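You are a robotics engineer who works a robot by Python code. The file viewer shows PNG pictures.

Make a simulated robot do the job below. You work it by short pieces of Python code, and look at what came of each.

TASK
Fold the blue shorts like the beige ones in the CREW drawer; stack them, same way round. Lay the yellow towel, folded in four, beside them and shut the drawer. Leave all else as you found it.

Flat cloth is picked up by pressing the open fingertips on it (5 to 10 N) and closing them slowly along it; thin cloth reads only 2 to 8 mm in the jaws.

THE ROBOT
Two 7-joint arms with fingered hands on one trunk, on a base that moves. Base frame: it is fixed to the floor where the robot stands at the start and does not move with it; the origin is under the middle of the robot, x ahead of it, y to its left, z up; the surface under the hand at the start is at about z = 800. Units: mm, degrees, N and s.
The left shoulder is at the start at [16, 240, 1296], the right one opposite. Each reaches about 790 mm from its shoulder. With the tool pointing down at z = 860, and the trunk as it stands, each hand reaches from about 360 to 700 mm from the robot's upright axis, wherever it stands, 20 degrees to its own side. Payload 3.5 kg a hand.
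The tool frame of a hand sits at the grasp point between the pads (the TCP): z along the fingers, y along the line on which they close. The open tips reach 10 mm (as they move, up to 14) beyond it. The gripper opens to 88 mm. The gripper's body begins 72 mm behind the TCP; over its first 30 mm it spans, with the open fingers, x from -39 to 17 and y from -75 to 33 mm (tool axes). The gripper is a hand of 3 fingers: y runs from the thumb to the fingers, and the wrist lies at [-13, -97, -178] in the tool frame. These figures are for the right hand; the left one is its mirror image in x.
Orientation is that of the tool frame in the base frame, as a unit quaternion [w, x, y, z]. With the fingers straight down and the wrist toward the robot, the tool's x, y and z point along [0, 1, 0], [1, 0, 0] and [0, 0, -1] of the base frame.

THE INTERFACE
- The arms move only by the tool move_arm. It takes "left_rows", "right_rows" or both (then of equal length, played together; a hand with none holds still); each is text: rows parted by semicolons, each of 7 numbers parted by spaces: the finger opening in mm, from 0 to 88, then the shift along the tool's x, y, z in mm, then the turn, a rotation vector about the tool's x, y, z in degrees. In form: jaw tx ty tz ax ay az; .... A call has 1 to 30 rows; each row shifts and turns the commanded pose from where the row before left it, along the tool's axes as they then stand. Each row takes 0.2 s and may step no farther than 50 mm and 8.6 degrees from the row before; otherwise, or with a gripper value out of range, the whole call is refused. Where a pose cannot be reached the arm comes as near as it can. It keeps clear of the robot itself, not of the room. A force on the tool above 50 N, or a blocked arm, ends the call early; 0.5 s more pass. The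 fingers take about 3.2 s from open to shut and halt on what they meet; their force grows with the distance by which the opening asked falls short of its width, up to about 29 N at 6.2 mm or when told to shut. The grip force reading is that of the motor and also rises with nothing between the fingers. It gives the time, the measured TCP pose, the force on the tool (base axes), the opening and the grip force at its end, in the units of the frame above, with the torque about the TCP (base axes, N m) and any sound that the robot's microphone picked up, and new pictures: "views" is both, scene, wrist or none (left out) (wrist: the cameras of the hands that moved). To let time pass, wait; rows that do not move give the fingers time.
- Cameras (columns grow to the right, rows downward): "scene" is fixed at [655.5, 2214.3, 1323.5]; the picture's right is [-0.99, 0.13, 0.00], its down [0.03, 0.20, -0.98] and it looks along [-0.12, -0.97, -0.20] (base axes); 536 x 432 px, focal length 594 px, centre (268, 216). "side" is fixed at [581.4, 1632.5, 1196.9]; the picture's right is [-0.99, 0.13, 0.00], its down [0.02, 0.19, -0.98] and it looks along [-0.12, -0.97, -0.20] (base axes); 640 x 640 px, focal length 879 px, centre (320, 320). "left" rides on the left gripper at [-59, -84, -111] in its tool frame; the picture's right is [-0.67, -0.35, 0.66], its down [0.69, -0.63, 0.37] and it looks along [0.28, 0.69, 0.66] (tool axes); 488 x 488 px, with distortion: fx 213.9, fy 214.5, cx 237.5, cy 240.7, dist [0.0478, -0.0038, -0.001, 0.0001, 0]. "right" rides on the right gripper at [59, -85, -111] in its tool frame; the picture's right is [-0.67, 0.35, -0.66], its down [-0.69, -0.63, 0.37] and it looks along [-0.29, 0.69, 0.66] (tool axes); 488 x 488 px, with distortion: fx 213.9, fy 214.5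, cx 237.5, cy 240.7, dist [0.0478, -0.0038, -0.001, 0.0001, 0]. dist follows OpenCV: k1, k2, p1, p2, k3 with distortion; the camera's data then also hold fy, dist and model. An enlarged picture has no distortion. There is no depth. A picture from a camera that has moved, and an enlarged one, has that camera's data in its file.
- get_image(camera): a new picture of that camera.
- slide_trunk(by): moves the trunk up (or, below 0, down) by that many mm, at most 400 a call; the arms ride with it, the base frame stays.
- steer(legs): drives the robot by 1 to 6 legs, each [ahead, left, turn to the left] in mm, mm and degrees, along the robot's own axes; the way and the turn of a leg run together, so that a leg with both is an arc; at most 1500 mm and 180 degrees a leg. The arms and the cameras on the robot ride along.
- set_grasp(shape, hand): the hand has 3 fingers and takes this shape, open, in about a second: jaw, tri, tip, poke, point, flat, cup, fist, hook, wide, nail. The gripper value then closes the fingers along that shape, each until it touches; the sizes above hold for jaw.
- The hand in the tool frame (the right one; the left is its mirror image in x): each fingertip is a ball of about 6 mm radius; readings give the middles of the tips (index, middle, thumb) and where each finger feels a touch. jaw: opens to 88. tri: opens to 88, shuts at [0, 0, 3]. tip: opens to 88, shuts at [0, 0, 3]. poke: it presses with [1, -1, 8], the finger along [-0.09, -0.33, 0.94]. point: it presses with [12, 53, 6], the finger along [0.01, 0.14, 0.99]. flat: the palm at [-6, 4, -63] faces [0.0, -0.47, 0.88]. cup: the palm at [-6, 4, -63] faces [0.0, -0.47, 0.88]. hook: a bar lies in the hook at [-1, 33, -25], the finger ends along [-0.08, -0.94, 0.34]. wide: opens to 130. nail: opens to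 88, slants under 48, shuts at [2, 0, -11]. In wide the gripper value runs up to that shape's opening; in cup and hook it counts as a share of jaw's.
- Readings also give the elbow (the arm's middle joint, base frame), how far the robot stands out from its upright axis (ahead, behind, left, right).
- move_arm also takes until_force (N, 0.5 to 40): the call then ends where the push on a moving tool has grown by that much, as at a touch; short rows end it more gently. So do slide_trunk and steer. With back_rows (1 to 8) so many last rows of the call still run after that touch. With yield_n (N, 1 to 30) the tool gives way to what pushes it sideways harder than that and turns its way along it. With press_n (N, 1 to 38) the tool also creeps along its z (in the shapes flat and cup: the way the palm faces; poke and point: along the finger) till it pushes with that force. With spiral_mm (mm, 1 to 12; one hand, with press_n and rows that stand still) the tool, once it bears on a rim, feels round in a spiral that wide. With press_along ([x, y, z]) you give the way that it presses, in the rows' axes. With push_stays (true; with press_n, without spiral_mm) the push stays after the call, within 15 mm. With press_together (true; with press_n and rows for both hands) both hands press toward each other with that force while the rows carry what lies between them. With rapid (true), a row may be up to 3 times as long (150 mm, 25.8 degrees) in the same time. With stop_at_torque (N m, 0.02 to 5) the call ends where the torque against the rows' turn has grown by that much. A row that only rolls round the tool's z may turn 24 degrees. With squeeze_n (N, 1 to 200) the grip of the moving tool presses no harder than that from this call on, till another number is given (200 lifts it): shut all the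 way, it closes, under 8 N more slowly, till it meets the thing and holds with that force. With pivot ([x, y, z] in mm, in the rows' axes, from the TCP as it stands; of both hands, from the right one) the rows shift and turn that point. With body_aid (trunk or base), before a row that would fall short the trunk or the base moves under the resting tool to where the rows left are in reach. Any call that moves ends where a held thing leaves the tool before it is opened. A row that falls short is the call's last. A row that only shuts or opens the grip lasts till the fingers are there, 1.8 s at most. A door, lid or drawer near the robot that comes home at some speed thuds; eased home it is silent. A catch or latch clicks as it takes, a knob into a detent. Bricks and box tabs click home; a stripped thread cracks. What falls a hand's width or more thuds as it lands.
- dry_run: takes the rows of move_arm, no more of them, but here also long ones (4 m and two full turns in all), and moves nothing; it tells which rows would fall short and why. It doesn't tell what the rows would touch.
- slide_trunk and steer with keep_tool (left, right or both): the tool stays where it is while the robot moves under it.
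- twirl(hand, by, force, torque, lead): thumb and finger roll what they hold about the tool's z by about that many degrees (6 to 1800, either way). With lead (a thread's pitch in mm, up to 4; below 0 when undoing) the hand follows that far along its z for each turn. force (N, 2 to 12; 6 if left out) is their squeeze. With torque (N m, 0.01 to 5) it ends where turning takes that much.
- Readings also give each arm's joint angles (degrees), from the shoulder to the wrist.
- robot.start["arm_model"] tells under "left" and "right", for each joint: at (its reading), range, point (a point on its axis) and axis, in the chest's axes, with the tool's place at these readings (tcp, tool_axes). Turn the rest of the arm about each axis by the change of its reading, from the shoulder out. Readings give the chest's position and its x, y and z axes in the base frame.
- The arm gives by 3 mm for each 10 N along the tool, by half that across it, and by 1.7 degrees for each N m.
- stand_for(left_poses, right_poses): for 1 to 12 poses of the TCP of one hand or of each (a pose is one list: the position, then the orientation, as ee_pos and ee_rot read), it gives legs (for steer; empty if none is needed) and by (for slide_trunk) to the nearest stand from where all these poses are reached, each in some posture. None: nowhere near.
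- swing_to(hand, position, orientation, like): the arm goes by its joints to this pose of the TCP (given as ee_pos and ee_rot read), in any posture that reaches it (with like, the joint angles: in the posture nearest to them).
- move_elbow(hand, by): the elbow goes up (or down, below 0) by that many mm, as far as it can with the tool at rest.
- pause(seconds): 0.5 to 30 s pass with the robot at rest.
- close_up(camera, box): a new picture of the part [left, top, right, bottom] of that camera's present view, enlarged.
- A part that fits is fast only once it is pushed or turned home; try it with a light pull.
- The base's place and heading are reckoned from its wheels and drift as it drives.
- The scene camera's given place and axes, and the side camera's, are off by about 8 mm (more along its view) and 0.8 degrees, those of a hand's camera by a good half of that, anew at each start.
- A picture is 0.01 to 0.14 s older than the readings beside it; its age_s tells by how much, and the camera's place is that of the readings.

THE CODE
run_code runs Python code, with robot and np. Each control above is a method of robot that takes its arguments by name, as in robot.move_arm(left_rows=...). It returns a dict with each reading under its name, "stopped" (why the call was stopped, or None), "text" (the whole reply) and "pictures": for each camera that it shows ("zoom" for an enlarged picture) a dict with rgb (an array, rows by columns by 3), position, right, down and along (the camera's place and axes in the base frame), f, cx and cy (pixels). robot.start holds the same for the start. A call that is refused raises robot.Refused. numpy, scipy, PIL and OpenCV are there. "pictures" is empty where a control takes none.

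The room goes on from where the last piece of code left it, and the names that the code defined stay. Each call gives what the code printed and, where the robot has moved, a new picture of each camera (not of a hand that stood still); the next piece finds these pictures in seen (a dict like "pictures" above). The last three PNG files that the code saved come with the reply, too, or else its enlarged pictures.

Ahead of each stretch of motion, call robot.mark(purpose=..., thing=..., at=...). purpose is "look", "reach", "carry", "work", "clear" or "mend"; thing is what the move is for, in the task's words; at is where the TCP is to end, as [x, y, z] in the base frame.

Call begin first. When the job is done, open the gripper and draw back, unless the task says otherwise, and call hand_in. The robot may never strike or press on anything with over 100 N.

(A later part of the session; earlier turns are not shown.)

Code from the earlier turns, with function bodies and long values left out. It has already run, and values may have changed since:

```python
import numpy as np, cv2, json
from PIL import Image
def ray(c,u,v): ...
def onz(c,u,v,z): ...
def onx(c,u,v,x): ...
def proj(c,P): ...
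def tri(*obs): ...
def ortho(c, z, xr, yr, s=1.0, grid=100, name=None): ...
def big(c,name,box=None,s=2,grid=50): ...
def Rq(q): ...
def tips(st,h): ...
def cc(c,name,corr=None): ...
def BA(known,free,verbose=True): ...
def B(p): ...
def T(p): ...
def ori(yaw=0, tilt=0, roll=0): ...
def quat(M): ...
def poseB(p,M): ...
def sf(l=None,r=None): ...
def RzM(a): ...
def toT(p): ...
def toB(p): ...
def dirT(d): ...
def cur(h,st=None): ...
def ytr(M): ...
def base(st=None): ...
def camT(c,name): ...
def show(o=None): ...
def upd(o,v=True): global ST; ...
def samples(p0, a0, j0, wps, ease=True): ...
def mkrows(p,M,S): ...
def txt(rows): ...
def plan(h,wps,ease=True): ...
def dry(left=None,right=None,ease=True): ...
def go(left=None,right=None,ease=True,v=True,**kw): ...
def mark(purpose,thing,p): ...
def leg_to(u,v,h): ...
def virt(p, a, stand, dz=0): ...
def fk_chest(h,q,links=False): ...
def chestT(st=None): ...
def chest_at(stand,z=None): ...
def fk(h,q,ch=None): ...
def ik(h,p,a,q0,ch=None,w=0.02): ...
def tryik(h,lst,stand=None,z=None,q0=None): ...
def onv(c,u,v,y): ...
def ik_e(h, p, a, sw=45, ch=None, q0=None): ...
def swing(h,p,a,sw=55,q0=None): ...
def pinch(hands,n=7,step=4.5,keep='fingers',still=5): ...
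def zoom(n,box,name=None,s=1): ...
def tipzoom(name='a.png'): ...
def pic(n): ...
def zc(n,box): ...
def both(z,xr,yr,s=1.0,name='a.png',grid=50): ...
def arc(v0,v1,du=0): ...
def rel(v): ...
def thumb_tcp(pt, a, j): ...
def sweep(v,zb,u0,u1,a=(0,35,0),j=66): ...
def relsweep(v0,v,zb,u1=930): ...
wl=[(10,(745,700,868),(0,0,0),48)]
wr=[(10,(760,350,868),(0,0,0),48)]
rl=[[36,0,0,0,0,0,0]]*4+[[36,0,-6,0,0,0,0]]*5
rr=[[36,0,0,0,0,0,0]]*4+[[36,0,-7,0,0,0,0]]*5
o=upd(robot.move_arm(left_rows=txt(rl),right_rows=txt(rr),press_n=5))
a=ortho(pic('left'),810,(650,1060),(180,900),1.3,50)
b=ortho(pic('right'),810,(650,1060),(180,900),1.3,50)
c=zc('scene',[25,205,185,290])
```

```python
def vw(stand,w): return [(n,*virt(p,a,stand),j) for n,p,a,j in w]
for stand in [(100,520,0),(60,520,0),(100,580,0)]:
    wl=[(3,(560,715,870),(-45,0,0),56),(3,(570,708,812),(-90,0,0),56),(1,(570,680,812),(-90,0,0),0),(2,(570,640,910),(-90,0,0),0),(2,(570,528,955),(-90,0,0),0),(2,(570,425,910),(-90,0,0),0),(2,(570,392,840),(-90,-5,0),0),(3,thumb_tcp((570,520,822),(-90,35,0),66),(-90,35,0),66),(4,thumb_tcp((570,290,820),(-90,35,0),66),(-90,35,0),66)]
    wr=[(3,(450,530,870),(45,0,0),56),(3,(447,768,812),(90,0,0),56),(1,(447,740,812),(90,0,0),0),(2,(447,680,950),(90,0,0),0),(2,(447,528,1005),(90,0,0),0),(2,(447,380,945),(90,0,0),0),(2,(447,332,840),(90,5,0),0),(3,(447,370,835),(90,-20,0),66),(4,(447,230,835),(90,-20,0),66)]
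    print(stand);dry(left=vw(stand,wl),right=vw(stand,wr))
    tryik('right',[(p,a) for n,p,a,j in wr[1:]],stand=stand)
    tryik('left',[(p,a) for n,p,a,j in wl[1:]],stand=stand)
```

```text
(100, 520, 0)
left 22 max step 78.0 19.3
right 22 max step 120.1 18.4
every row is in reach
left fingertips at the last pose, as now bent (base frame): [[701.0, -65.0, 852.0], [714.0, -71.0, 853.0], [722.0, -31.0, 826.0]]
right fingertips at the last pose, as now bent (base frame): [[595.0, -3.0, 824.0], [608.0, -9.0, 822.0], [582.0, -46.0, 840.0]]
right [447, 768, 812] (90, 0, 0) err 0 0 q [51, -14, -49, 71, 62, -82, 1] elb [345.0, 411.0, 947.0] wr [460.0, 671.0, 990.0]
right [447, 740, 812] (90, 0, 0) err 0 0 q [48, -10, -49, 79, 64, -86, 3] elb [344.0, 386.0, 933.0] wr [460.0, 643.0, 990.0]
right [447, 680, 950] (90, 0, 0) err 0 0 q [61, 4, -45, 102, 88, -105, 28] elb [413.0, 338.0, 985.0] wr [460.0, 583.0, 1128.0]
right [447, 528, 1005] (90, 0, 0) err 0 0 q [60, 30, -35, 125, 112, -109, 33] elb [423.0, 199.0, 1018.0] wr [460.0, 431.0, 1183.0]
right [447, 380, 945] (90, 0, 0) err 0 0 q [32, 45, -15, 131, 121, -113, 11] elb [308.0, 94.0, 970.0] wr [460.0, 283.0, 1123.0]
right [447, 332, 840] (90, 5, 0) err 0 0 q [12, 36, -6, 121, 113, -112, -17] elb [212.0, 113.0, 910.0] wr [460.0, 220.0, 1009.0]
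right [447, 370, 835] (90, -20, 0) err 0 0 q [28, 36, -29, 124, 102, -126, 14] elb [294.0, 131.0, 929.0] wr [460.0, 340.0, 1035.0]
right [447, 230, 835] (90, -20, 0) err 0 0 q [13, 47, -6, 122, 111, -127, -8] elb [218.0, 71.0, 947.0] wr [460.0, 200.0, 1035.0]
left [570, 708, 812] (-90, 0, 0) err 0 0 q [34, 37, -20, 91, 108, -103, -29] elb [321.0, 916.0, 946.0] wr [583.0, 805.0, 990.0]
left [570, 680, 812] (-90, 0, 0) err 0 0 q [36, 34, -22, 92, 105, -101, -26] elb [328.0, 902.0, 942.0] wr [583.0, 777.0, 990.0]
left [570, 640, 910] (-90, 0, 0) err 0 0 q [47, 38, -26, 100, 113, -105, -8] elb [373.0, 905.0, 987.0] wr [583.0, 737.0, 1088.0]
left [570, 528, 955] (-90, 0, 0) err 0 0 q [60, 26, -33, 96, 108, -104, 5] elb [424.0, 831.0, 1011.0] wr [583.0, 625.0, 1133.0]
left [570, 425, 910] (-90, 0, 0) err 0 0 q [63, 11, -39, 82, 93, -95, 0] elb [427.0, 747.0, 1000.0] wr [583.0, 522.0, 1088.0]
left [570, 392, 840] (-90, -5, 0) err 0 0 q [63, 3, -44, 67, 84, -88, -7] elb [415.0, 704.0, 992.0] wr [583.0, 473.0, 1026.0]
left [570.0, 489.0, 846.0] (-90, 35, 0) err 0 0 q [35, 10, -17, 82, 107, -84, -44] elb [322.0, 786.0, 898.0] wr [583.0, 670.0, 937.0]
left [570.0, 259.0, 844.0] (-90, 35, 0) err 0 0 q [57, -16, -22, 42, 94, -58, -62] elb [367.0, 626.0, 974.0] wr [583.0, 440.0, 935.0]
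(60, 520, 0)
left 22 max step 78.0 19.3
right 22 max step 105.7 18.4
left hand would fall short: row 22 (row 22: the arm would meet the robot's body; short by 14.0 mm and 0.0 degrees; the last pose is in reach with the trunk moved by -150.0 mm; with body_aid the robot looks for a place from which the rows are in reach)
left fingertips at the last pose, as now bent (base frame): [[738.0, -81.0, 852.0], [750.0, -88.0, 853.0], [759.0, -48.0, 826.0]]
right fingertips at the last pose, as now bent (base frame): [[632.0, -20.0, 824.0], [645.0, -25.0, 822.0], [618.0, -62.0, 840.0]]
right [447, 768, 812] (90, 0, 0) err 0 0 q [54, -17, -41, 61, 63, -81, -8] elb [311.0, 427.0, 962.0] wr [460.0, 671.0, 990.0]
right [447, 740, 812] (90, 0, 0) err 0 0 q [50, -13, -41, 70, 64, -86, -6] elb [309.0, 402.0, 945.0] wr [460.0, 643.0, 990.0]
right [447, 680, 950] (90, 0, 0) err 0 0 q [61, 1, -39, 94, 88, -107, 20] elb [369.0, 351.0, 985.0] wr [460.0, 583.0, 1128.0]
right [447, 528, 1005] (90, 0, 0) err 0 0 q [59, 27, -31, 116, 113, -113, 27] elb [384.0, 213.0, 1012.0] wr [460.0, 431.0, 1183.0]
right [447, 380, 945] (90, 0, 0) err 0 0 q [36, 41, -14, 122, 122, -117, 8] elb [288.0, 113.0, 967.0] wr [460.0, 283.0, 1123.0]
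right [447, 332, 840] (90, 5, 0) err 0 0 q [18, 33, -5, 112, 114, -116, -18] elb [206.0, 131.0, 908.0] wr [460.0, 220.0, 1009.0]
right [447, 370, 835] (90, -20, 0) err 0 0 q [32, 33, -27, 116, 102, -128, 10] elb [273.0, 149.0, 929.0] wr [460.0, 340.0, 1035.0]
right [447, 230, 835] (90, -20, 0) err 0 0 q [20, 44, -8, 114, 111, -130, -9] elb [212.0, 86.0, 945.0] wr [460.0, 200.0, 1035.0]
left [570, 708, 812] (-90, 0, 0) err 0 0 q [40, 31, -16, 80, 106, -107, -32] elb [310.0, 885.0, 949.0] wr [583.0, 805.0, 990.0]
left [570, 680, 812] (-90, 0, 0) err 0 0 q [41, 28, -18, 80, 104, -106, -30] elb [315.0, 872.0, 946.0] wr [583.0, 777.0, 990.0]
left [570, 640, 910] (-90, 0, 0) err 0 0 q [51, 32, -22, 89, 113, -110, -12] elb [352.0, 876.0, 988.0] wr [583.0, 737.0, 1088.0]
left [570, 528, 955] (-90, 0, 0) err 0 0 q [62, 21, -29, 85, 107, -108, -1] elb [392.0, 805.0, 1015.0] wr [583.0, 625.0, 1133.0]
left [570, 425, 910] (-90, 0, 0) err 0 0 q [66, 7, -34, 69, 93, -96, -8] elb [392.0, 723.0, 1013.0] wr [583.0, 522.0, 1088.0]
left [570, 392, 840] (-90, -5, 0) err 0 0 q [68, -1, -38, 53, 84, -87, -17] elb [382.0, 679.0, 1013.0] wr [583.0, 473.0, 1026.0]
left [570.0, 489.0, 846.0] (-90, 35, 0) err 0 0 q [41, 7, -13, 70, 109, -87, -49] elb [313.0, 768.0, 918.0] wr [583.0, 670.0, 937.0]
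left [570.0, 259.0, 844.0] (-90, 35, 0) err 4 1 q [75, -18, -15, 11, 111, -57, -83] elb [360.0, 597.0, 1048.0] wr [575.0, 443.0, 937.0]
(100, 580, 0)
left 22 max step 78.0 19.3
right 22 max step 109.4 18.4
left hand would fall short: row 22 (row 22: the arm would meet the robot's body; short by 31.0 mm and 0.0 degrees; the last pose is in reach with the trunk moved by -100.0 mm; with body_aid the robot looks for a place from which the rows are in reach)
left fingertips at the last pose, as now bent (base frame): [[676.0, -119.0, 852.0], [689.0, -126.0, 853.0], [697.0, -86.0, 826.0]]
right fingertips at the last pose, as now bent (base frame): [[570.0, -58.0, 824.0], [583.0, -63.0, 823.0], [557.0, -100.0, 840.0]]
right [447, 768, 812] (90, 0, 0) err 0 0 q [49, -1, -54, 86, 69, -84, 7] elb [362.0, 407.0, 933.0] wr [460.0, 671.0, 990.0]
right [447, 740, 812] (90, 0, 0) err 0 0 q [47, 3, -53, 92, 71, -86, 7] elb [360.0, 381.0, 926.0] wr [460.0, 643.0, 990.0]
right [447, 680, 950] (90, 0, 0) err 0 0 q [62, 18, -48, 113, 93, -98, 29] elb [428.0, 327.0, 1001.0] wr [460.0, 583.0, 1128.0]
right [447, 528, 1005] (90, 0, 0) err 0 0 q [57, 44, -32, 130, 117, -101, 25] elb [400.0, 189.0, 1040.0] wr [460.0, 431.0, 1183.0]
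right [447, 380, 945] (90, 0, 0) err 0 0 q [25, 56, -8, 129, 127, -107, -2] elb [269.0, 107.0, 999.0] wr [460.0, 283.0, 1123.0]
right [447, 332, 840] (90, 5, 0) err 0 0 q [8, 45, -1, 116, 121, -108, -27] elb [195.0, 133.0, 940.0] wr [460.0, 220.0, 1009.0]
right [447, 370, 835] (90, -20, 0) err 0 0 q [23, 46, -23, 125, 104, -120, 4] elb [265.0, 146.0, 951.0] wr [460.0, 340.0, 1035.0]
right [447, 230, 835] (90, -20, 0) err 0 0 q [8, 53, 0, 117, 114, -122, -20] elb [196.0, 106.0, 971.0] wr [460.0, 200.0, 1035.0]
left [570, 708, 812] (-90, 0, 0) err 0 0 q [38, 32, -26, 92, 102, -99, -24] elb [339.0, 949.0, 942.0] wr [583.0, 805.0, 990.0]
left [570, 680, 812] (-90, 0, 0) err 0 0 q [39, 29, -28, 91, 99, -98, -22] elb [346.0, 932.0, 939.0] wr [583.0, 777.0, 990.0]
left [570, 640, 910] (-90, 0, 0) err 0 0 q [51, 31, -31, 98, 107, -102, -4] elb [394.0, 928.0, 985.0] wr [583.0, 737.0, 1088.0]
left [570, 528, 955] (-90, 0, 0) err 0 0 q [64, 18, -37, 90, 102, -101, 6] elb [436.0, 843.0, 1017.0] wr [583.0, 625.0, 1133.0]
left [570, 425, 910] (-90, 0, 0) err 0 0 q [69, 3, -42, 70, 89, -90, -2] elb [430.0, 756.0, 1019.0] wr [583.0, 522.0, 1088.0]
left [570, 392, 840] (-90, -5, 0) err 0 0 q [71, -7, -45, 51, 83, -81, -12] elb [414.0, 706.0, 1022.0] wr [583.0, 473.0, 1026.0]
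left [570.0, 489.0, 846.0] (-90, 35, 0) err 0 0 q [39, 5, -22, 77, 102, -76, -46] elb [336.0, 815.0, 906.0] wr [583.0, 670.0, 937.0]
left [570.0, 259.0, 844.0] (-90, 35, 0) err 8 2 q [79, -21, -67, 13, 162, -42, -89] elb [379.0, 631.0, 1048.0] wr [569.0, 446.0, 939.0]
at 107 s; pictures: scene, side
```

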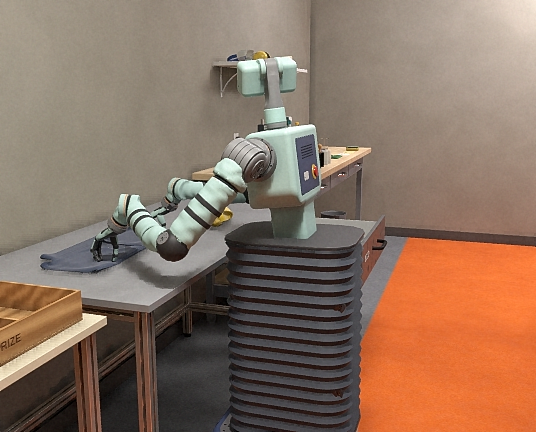

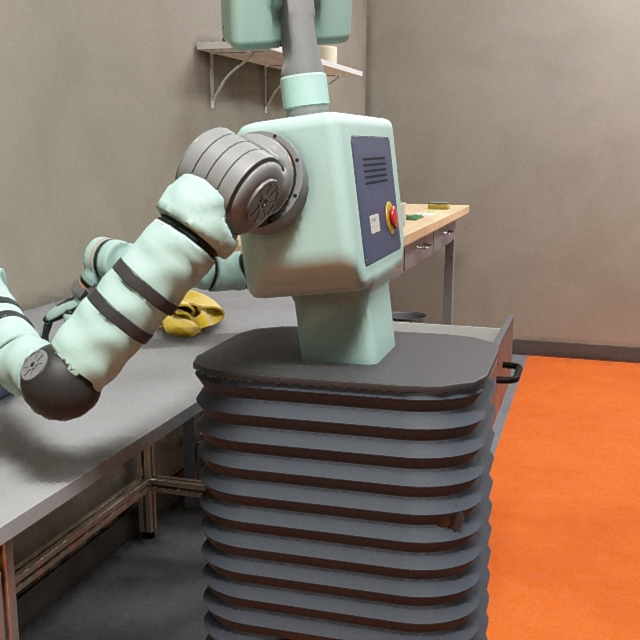

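```python
mark('work','blue shorts',(444,352,814))
o=upd(robot.steer(legs=[leg_to(112,517,0)]))
pl,_=cur('left');pr,_=cur('right')
o=go(left=[(14,(446,pl[1],pl[2]),(0,0,0),36)],right=[(14,(444,pr[1],pr[2]),(0,0,0),36)],press_n=4)
a=ortho(pic('left'),808,(350,760),(180,900),1.3,50);b=ortho(pic('right'),808,(350,760),(180,900),1.3,50)
Image.fromarray(np.vstack([a,b])).save('a.png')
c=zc('scene',[80,205,260,310]);big(c,'c.png',s=2,grid=0)
```

```text
t 108.8 stopped None base [1.113e+02 5.132e+02 1.000e-01] chest [ 124.  519. 1157.] pitch 7.6 trunk [-234.0, 221.0]
  left [666.5 702.8 813.6] [ 2.1 -0.1 -0.1] w 37.3 gf 0.1 F [-1.7 -0.9  3.3] elb [338. 873. 929.] q [35, 29, -26, 98, 44, -94, 68]
  right [680.4 353.5 813.8] [ 1.7 -0.1  0.1] w 37.0 gf 0.0 F [ 0.3 -0.6  2.7] elb [367. 150. 962.] q [43, 35, -37, 94, 49, -87, 71]
t 112.1 stopped None base [1.115e+02 5.132e+02 1.000e-01] chest [ 122.  519. 1157.] pitch 7.5 trunk [-234.0, 221.0]
  left [447.2 702.3 813.6] [0.2 0.4 0. ] w 35.0 gf 0.0 F [ 1.8 -0.1  4.7] elb [164. 911. 891.] q [2, 33, -29, 141, 35, -109, 78]
  right [444.1 353.  813.2] [ 0.2  0.3 -0. ] w 36.0 gf 0.1 F [ 3.1 -0.1  6.7] elb [206. 102. 911.] q [10, 40, -40, 141, 38, -112, 92]
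  > left joints allow a turn about the tool's z of: [320.0, -60.0]
  > right joints allow a turn about the tool's z of: [60.0, -320.0]
at 112 s; pictures: scene, right, left, side, a.png, c.png
```

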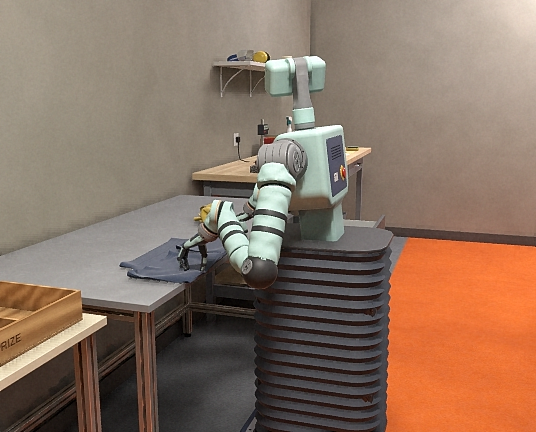

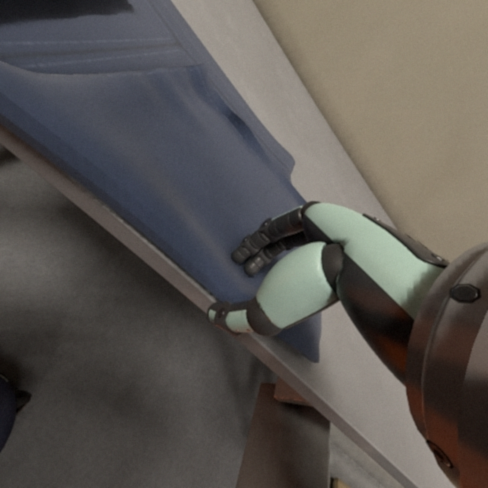

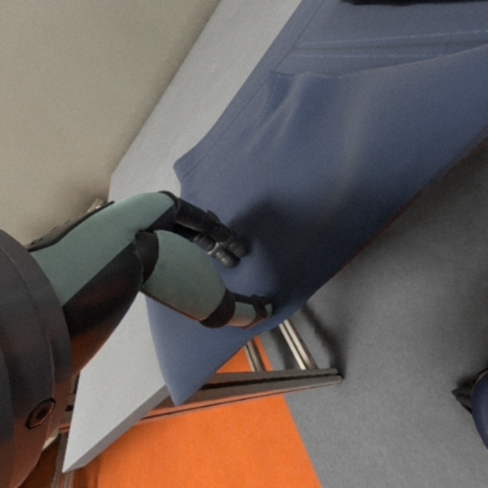

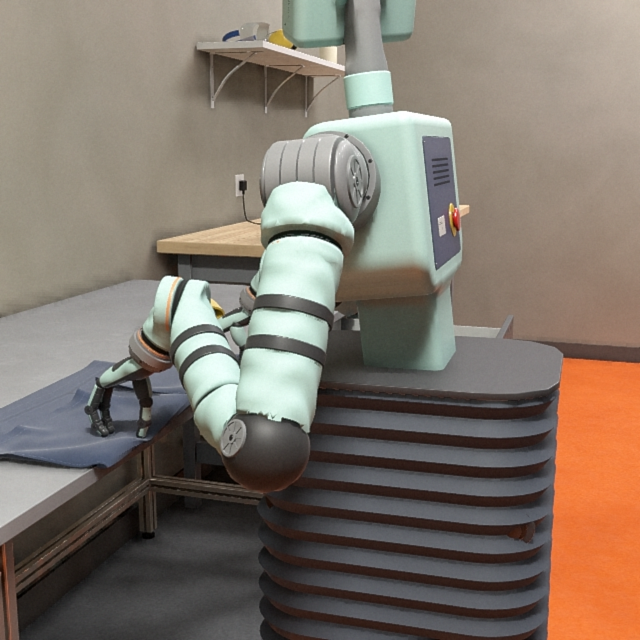

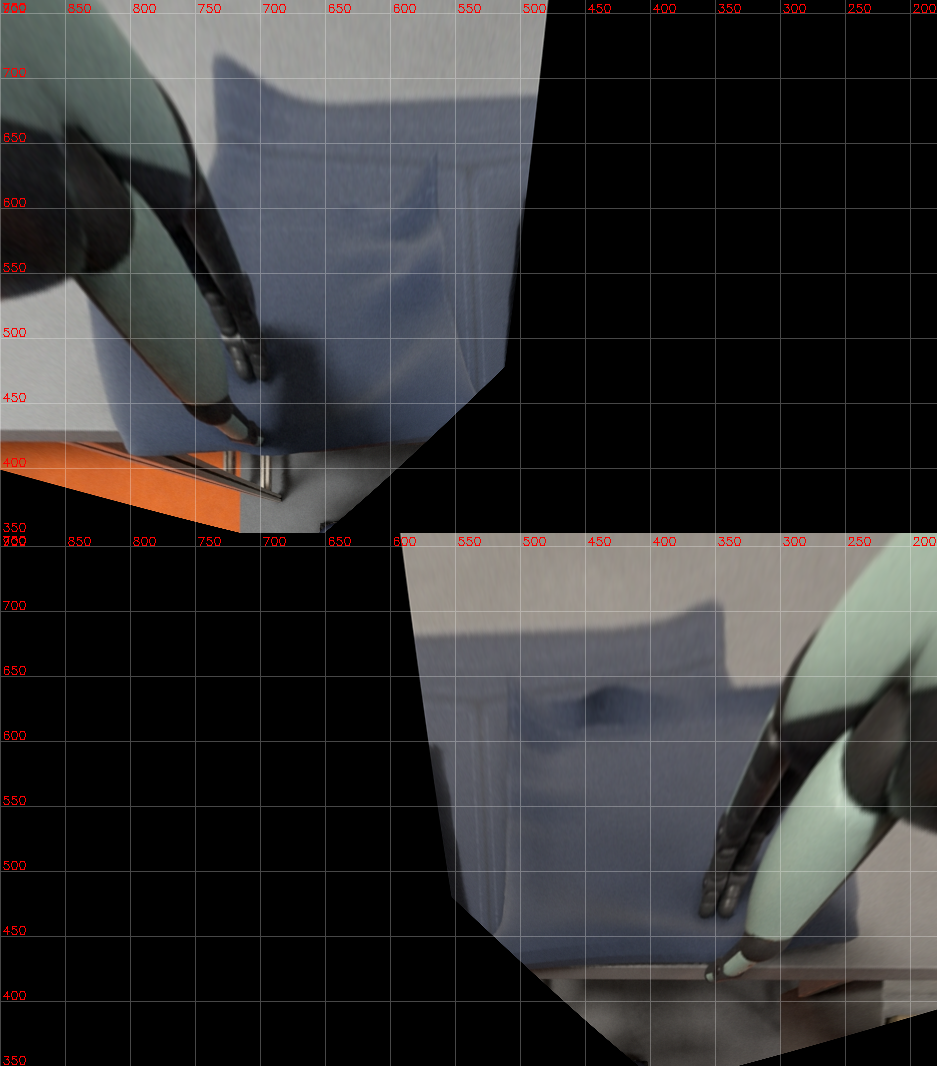

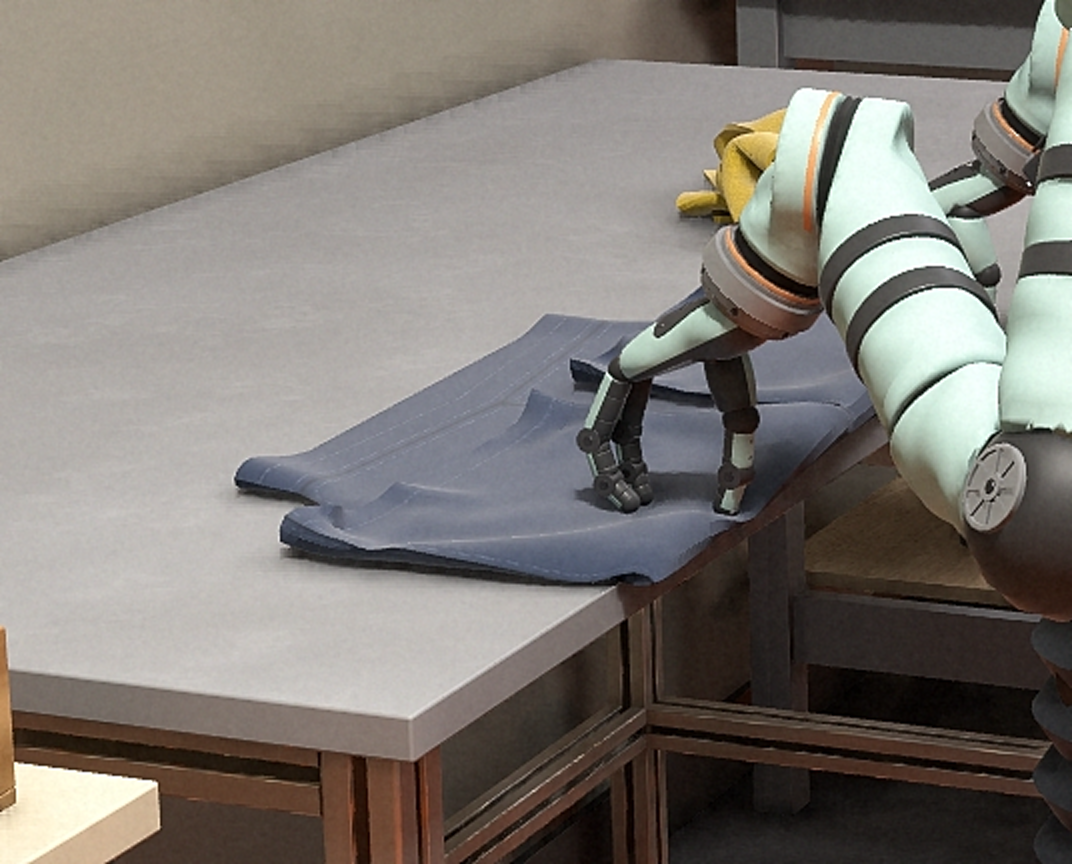

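```python
wl=[(3,(470,702,850),(-8,0,0),44),(6,(545,705,885),(-48,0,0),56),(7,(580,708,860),(-88,0,0),56)]
wr=[(3,(455,368,850),(8,0,0),44),(6,(465,550,885),(48,0,0),56),(7,(455,765,860),(88,0,0),56)]
o=dry(left=wl,right=wr)
if 'every row is in reach' in o['text']:
    mark('reach','blue shorts',(455,765,812))
    go(left=wl,right=wr)
    a=ortho(pic('left'),808,(350,760),(180,900),1.3,50);b=ortho(pic('right'),808,(350,760),(180,900),1.3,50)
    Image.fromarray(np.vstack([a,b])).save('a.png')
    c=zc('side',[0,300,240,540]);big(c,'c.png',s=1.5,grid=0)
    c=zc('scene',[100,220,230,300]);big(c,'b.png',s=2,grid=0)
```

```text
left 16 max step 16.8 7.6
right 16 max step 38.1 7.7
every row is in reach
left fingertips at the last pose, as now bent (base frame): [[807.0, 384.0, 853.0], [820.0, 378.0, 854.0], [831.0, 427.0, 854.0]]
right fingertips at the last pose, as now bent (base frame): [[738.0, 530.0, 854.0], [751.0, 523.0, 855.0], [721.0, 484.0, 855.0]]
t 116.0 stopped None base [1.114e+02 5.131e+02 1.000e-01] chest [ 125.  521. 1157.] pitch 7.7 trunk [-234.0, 221.0]
  left [579.4 709.1 857. ] [-88.    0.2  -0.5] w 56.1 gf 0.1 F [2.7 5.3 3.5] elb [338. 932. 970.] q [37, 42, -20, 97, 114, -103, -20]
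  right [456.1 765.9 858.1] [87.9 -0.2 -0.1] w 54.8 gf 0.1 F [ 2.7 -1.2  2. ] elb [ 423.  384. 1012.] q [70, -4, -64, 78, 76, -73, 19]
  > left joints allow a turn about the tool's z of: [180.0, -40.0]
  > right joints allow a turn about the tool's z of: [60.0, -40.0]
at 116 s; pictures: scene, right, left, side, a.png, c.png, b.png
```

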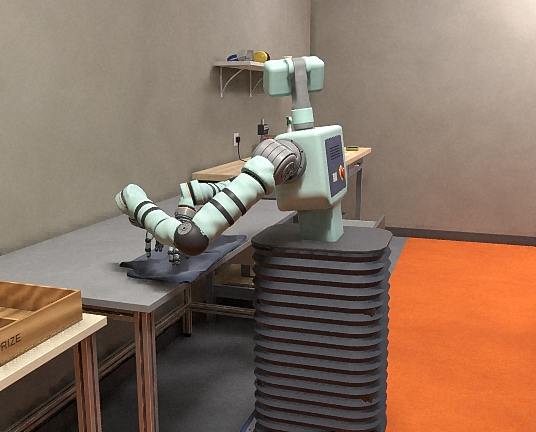

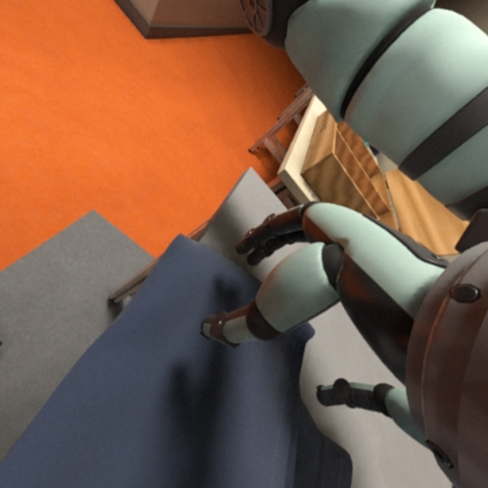

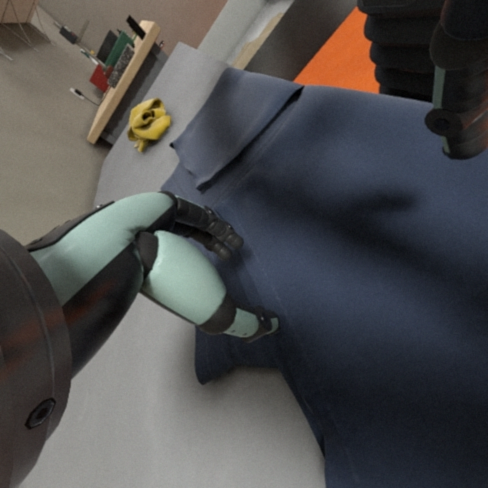

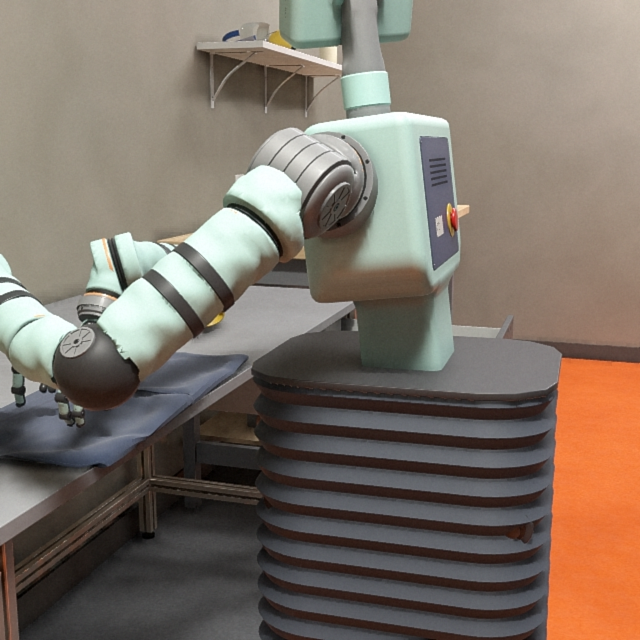

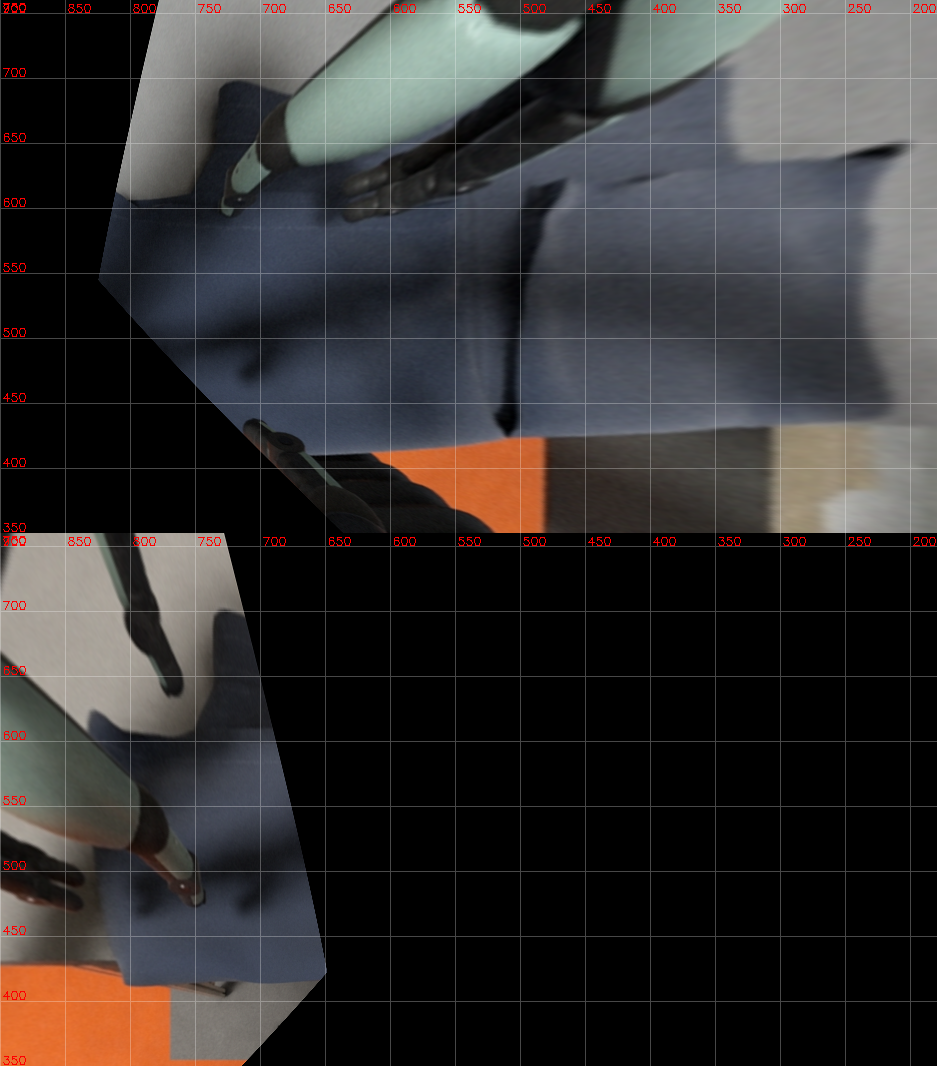

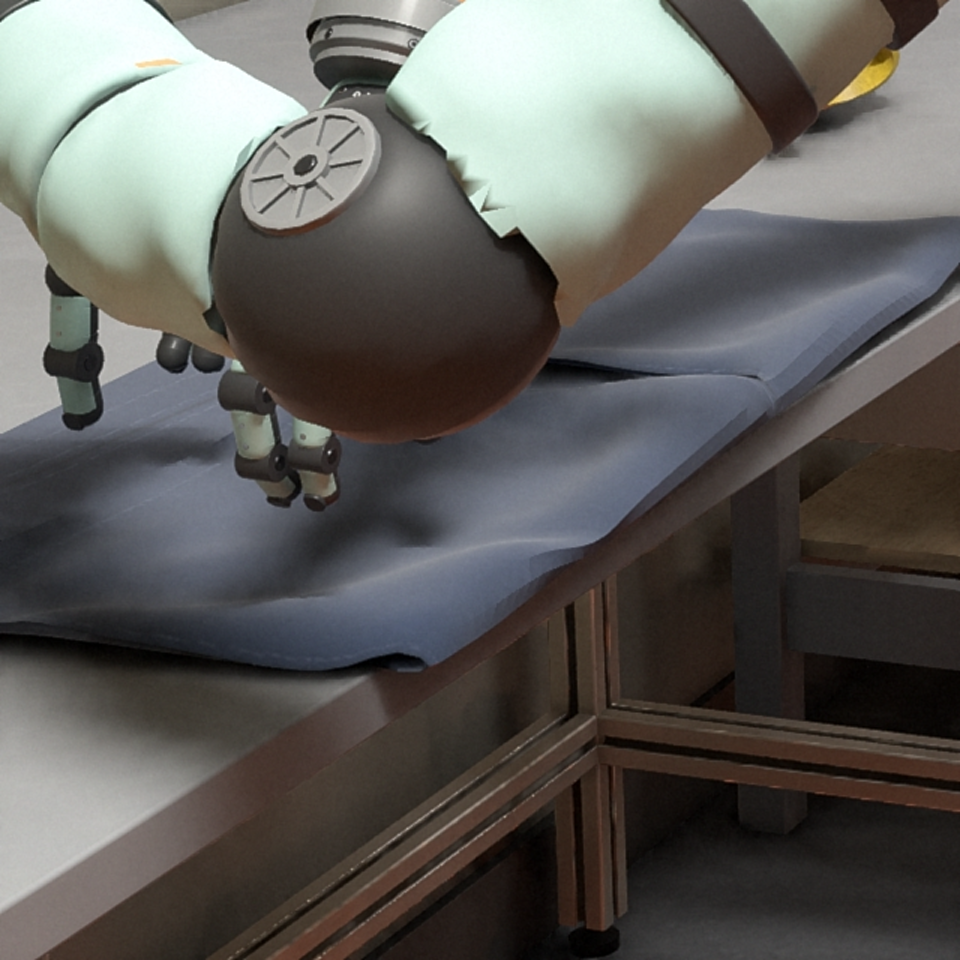

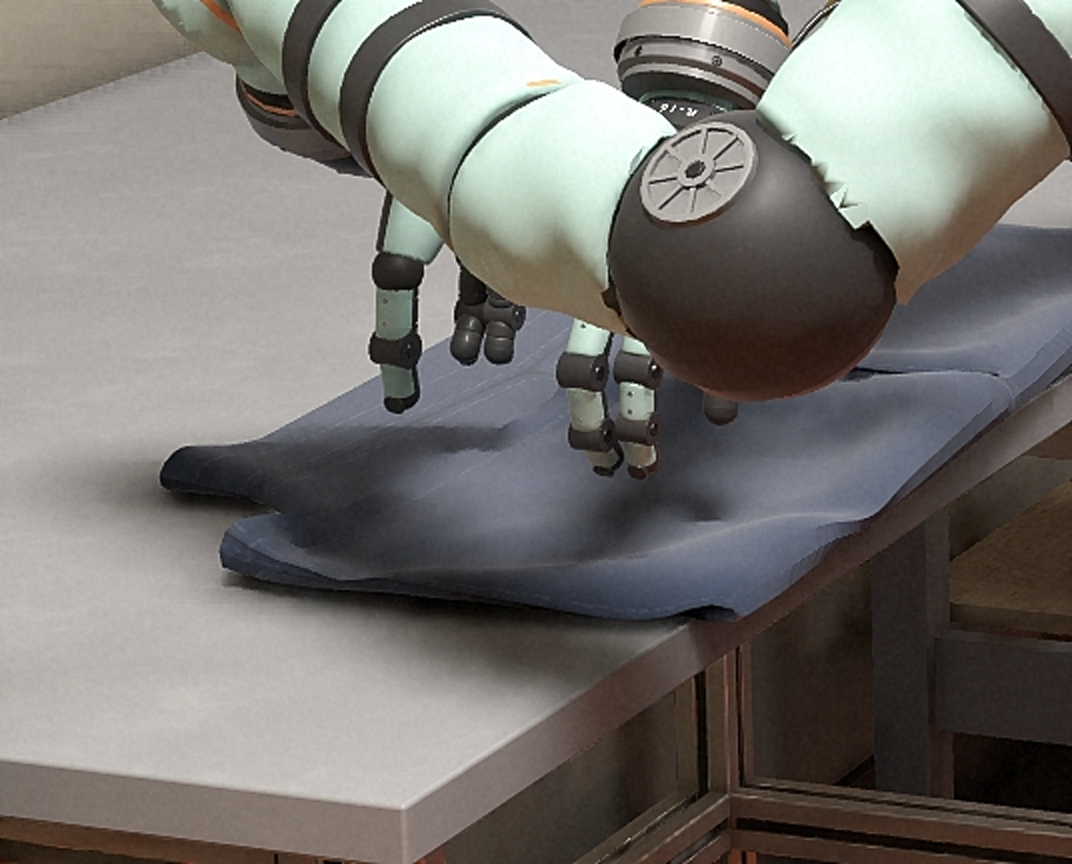

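```python
mark('reach','blue shorts',(452,735,814))
go(left=[(5,(585,711,820),(-88,0,0),56)],right=[(5,(452,763,820),(92,0,0),56)],v=False)
o=pinch(['left','right'],n=8,keep={'left':'fingers','right':'thumb'})
print(o['left_fingertips'],o['right_fingertips'])
tipzoom('a.png')
mark('work','blue shorts',(468,325,845))
go(left=[(5,(586,668,868),(-88,0,0),0)],right=[(5,(453,722,885),(92,0,0),0)])
c=zc('side',[0,300,240,540]);big(c,'c.png',s=1.5,grid=0)
c=zc('scene',[100,215,230,305]);big(c,'b.png',s=2,grid=0)
```

```text
t 122.5 stopped None base [1.114e+02 5.131e+02 1.000e-01] chest [ 123.  520. 1157.] pitch 7.6 trunk [-234.0, 221.0]
  left [585.3 683.6 810. ] [-87.9  -0.4   0.2] w 2.3 gf 29.6 F [-0.6  6.3  6.7] elb [337. 904. 947.] q [36, 36, -22, 92, 104, -99, -26]
  right [451.9 736.4 812.5] [91.9  0.5  0.4] w 10.2 gf 28.8 F [1.6 2.5 9.8] elb [ 435.  353. 1014.] q [70, 3, -74, 80, 79, -60, 12]
  > left_mean force: [2.99, 5.87, 6.12]
  > right_mean force: [2.44, 2.25, 8.43]
  > left joints allow a turn about the tool's z of: [180.0, -40.0]
  > right joints allow a turn about the tool's z of: [70.0, -50.0]
[[-4.7, -2.4, -0.6], [8.8, 3.5, 0.7], [1.2, 13.3, -7.4]] [[6.1, 8.1, 1.9], [-8.0, 12.6, 1.7], [-3.8, -4.4, -0.6]]
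t 124.6 stopped None base [1.114e+02 5.131e+02 1.000e-01] chest [ 125.  520. 1156.] pitch 7.7 trunk [-234.0, 221.0]
  left [586.3 667.9 866.4] [-88.5   0.1   0.1] w 1.7 gf 29.3 F [0.7 5.8 3.7] elb [359. 913. 972.] q [41, 39, -24, 97, 110, -101, -17]
  right [453.2 720.7 880.5] [91.9 -0.1 -0.2] w 8.2 gf 28.6 F [ 1.5  0.7 -1. ] elb [ 458.  336. 1052.] q [77, 8, -71, 90, 84, -67, 21]
  > left joints allow a turn about the tool's z of: [180.0, -50.0]
  > right joints allow a turn about the tool's z of: [100.0, -50.0]
at 125 s; pictures: scene, right, left, side, a.png, c.png, b.png
```

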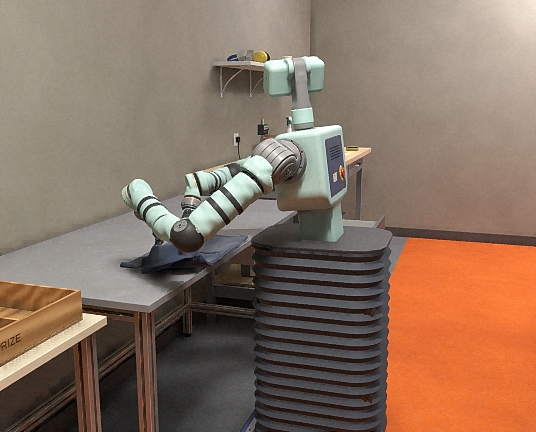

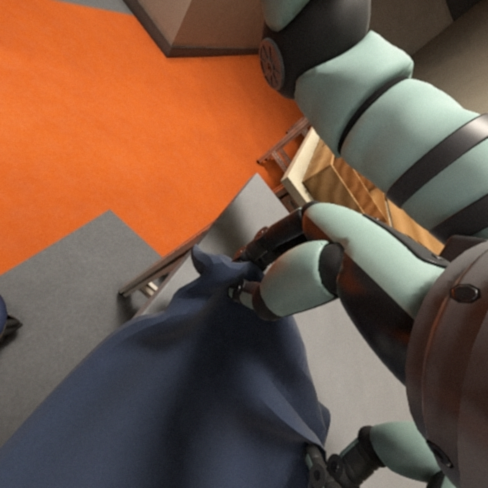

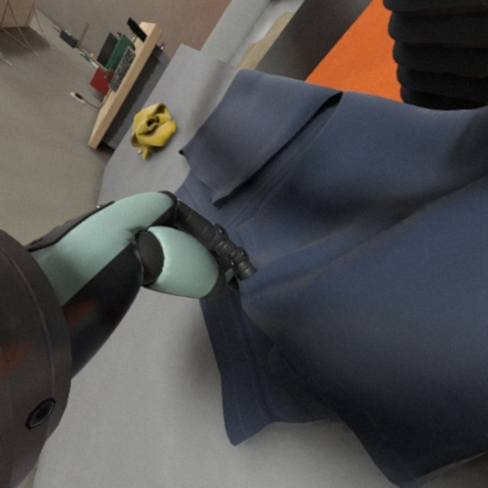

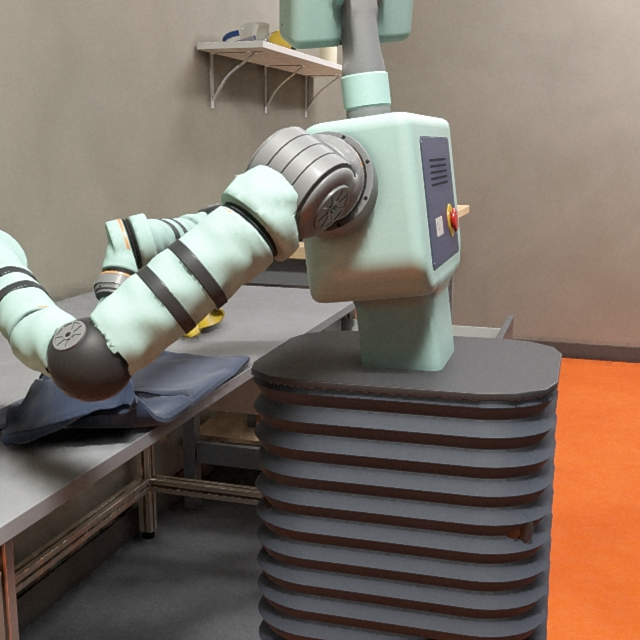

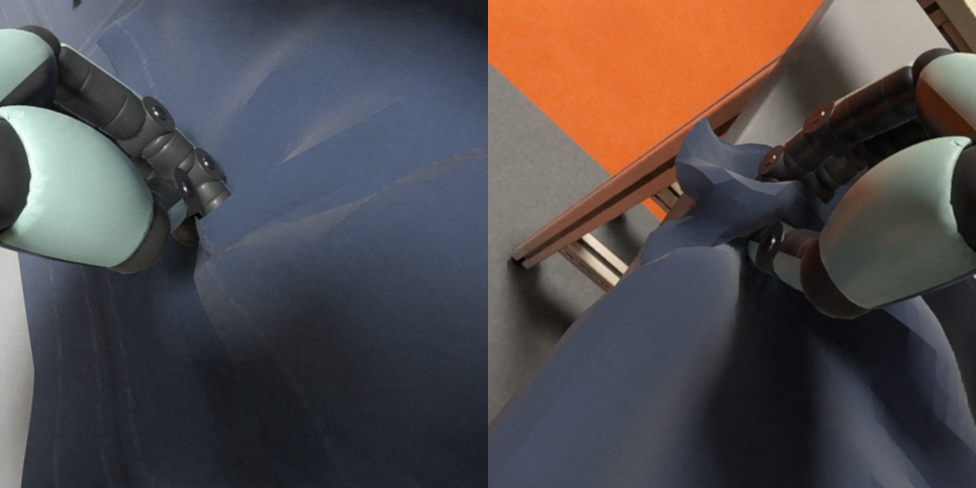

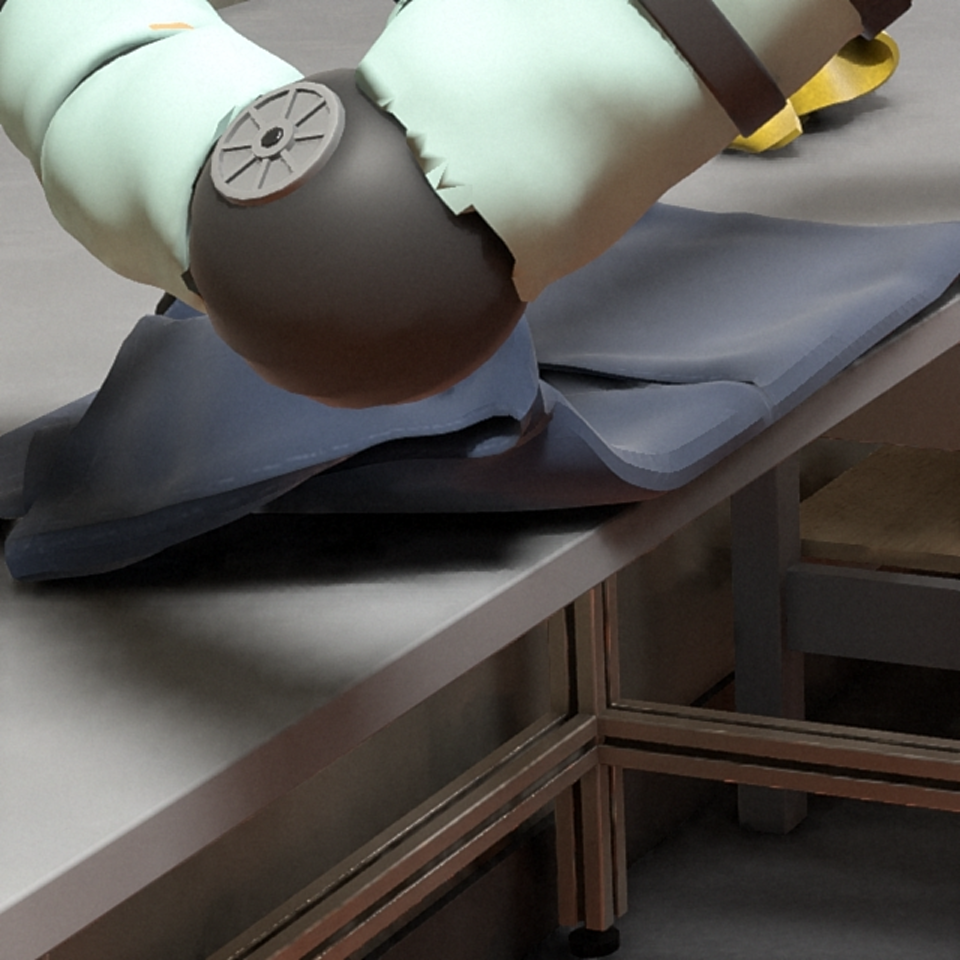

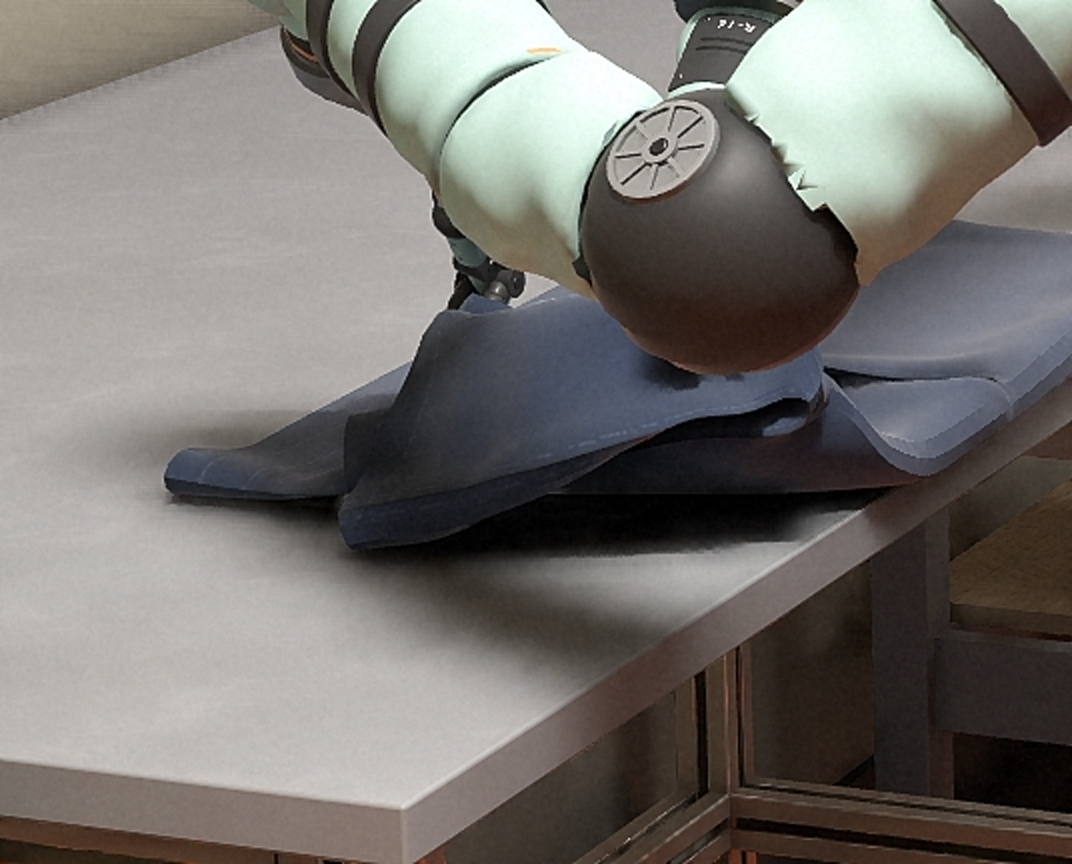

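```python
mark('mend','blue shorts',(590,790,812))
go(left=[(4,(586,690,822),(-88,0,0),0),(5,(586,716,824),(-88,0,0),44),(5,(592,780,862),(-88,0,0),46)],right=[(4,(452,740,835),(92,0,0),0),(10,(452,752,830),(92,0,0),0)])
a=ortho(pic('left'),806,(380,760),(550,920),1.5,50);b=ortho(pic('right'),806,(380,760),(550,920),1.5,50)
Image.fromarray(np.hstack([a,b])).save('a.png')
c=zc('scene',[100,215,230,305]);big(c,'b.png',s=2,grid=0)
```

```text
t 125.3 stopped stopped in row 2 (left hand): the held thing left the tool; the commanded pose is now the measured one base [1.114e+02 5.131e+02 1.000e-01] chest [ 125.  521. 1156.] pitch 7.7 trunk [-233.0, 221.0]
  left [586.7 671.7 857.2] [-88.5   0.1   0.1] w 1.7 gf 28.8 F [0.3 5.1 4.2] elb [355. 912. 968.] q [40, 39, -24, 96, 110, -101, -18]
  right [452.7 724.6 871.4] [91.9 -0.1 -0.2] w 8.2 gf 28.6 F [ 1.7 -0.1  0.8] elb [ 455.  339. 1047.] q [76, 8, -72, 89, 83, -66, 20]
  > left joints allow a turn about the tool's z of: [180.0, -50.0]
  > right joints allow a turn about the tool's z of: [90.0, -50.0]
  > stopped in row 2 (left hand): the held thing left the tool; the commanded pose is now the measured one
at 126 s; pictures: scene, right, left, side, a.png, b.png
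```

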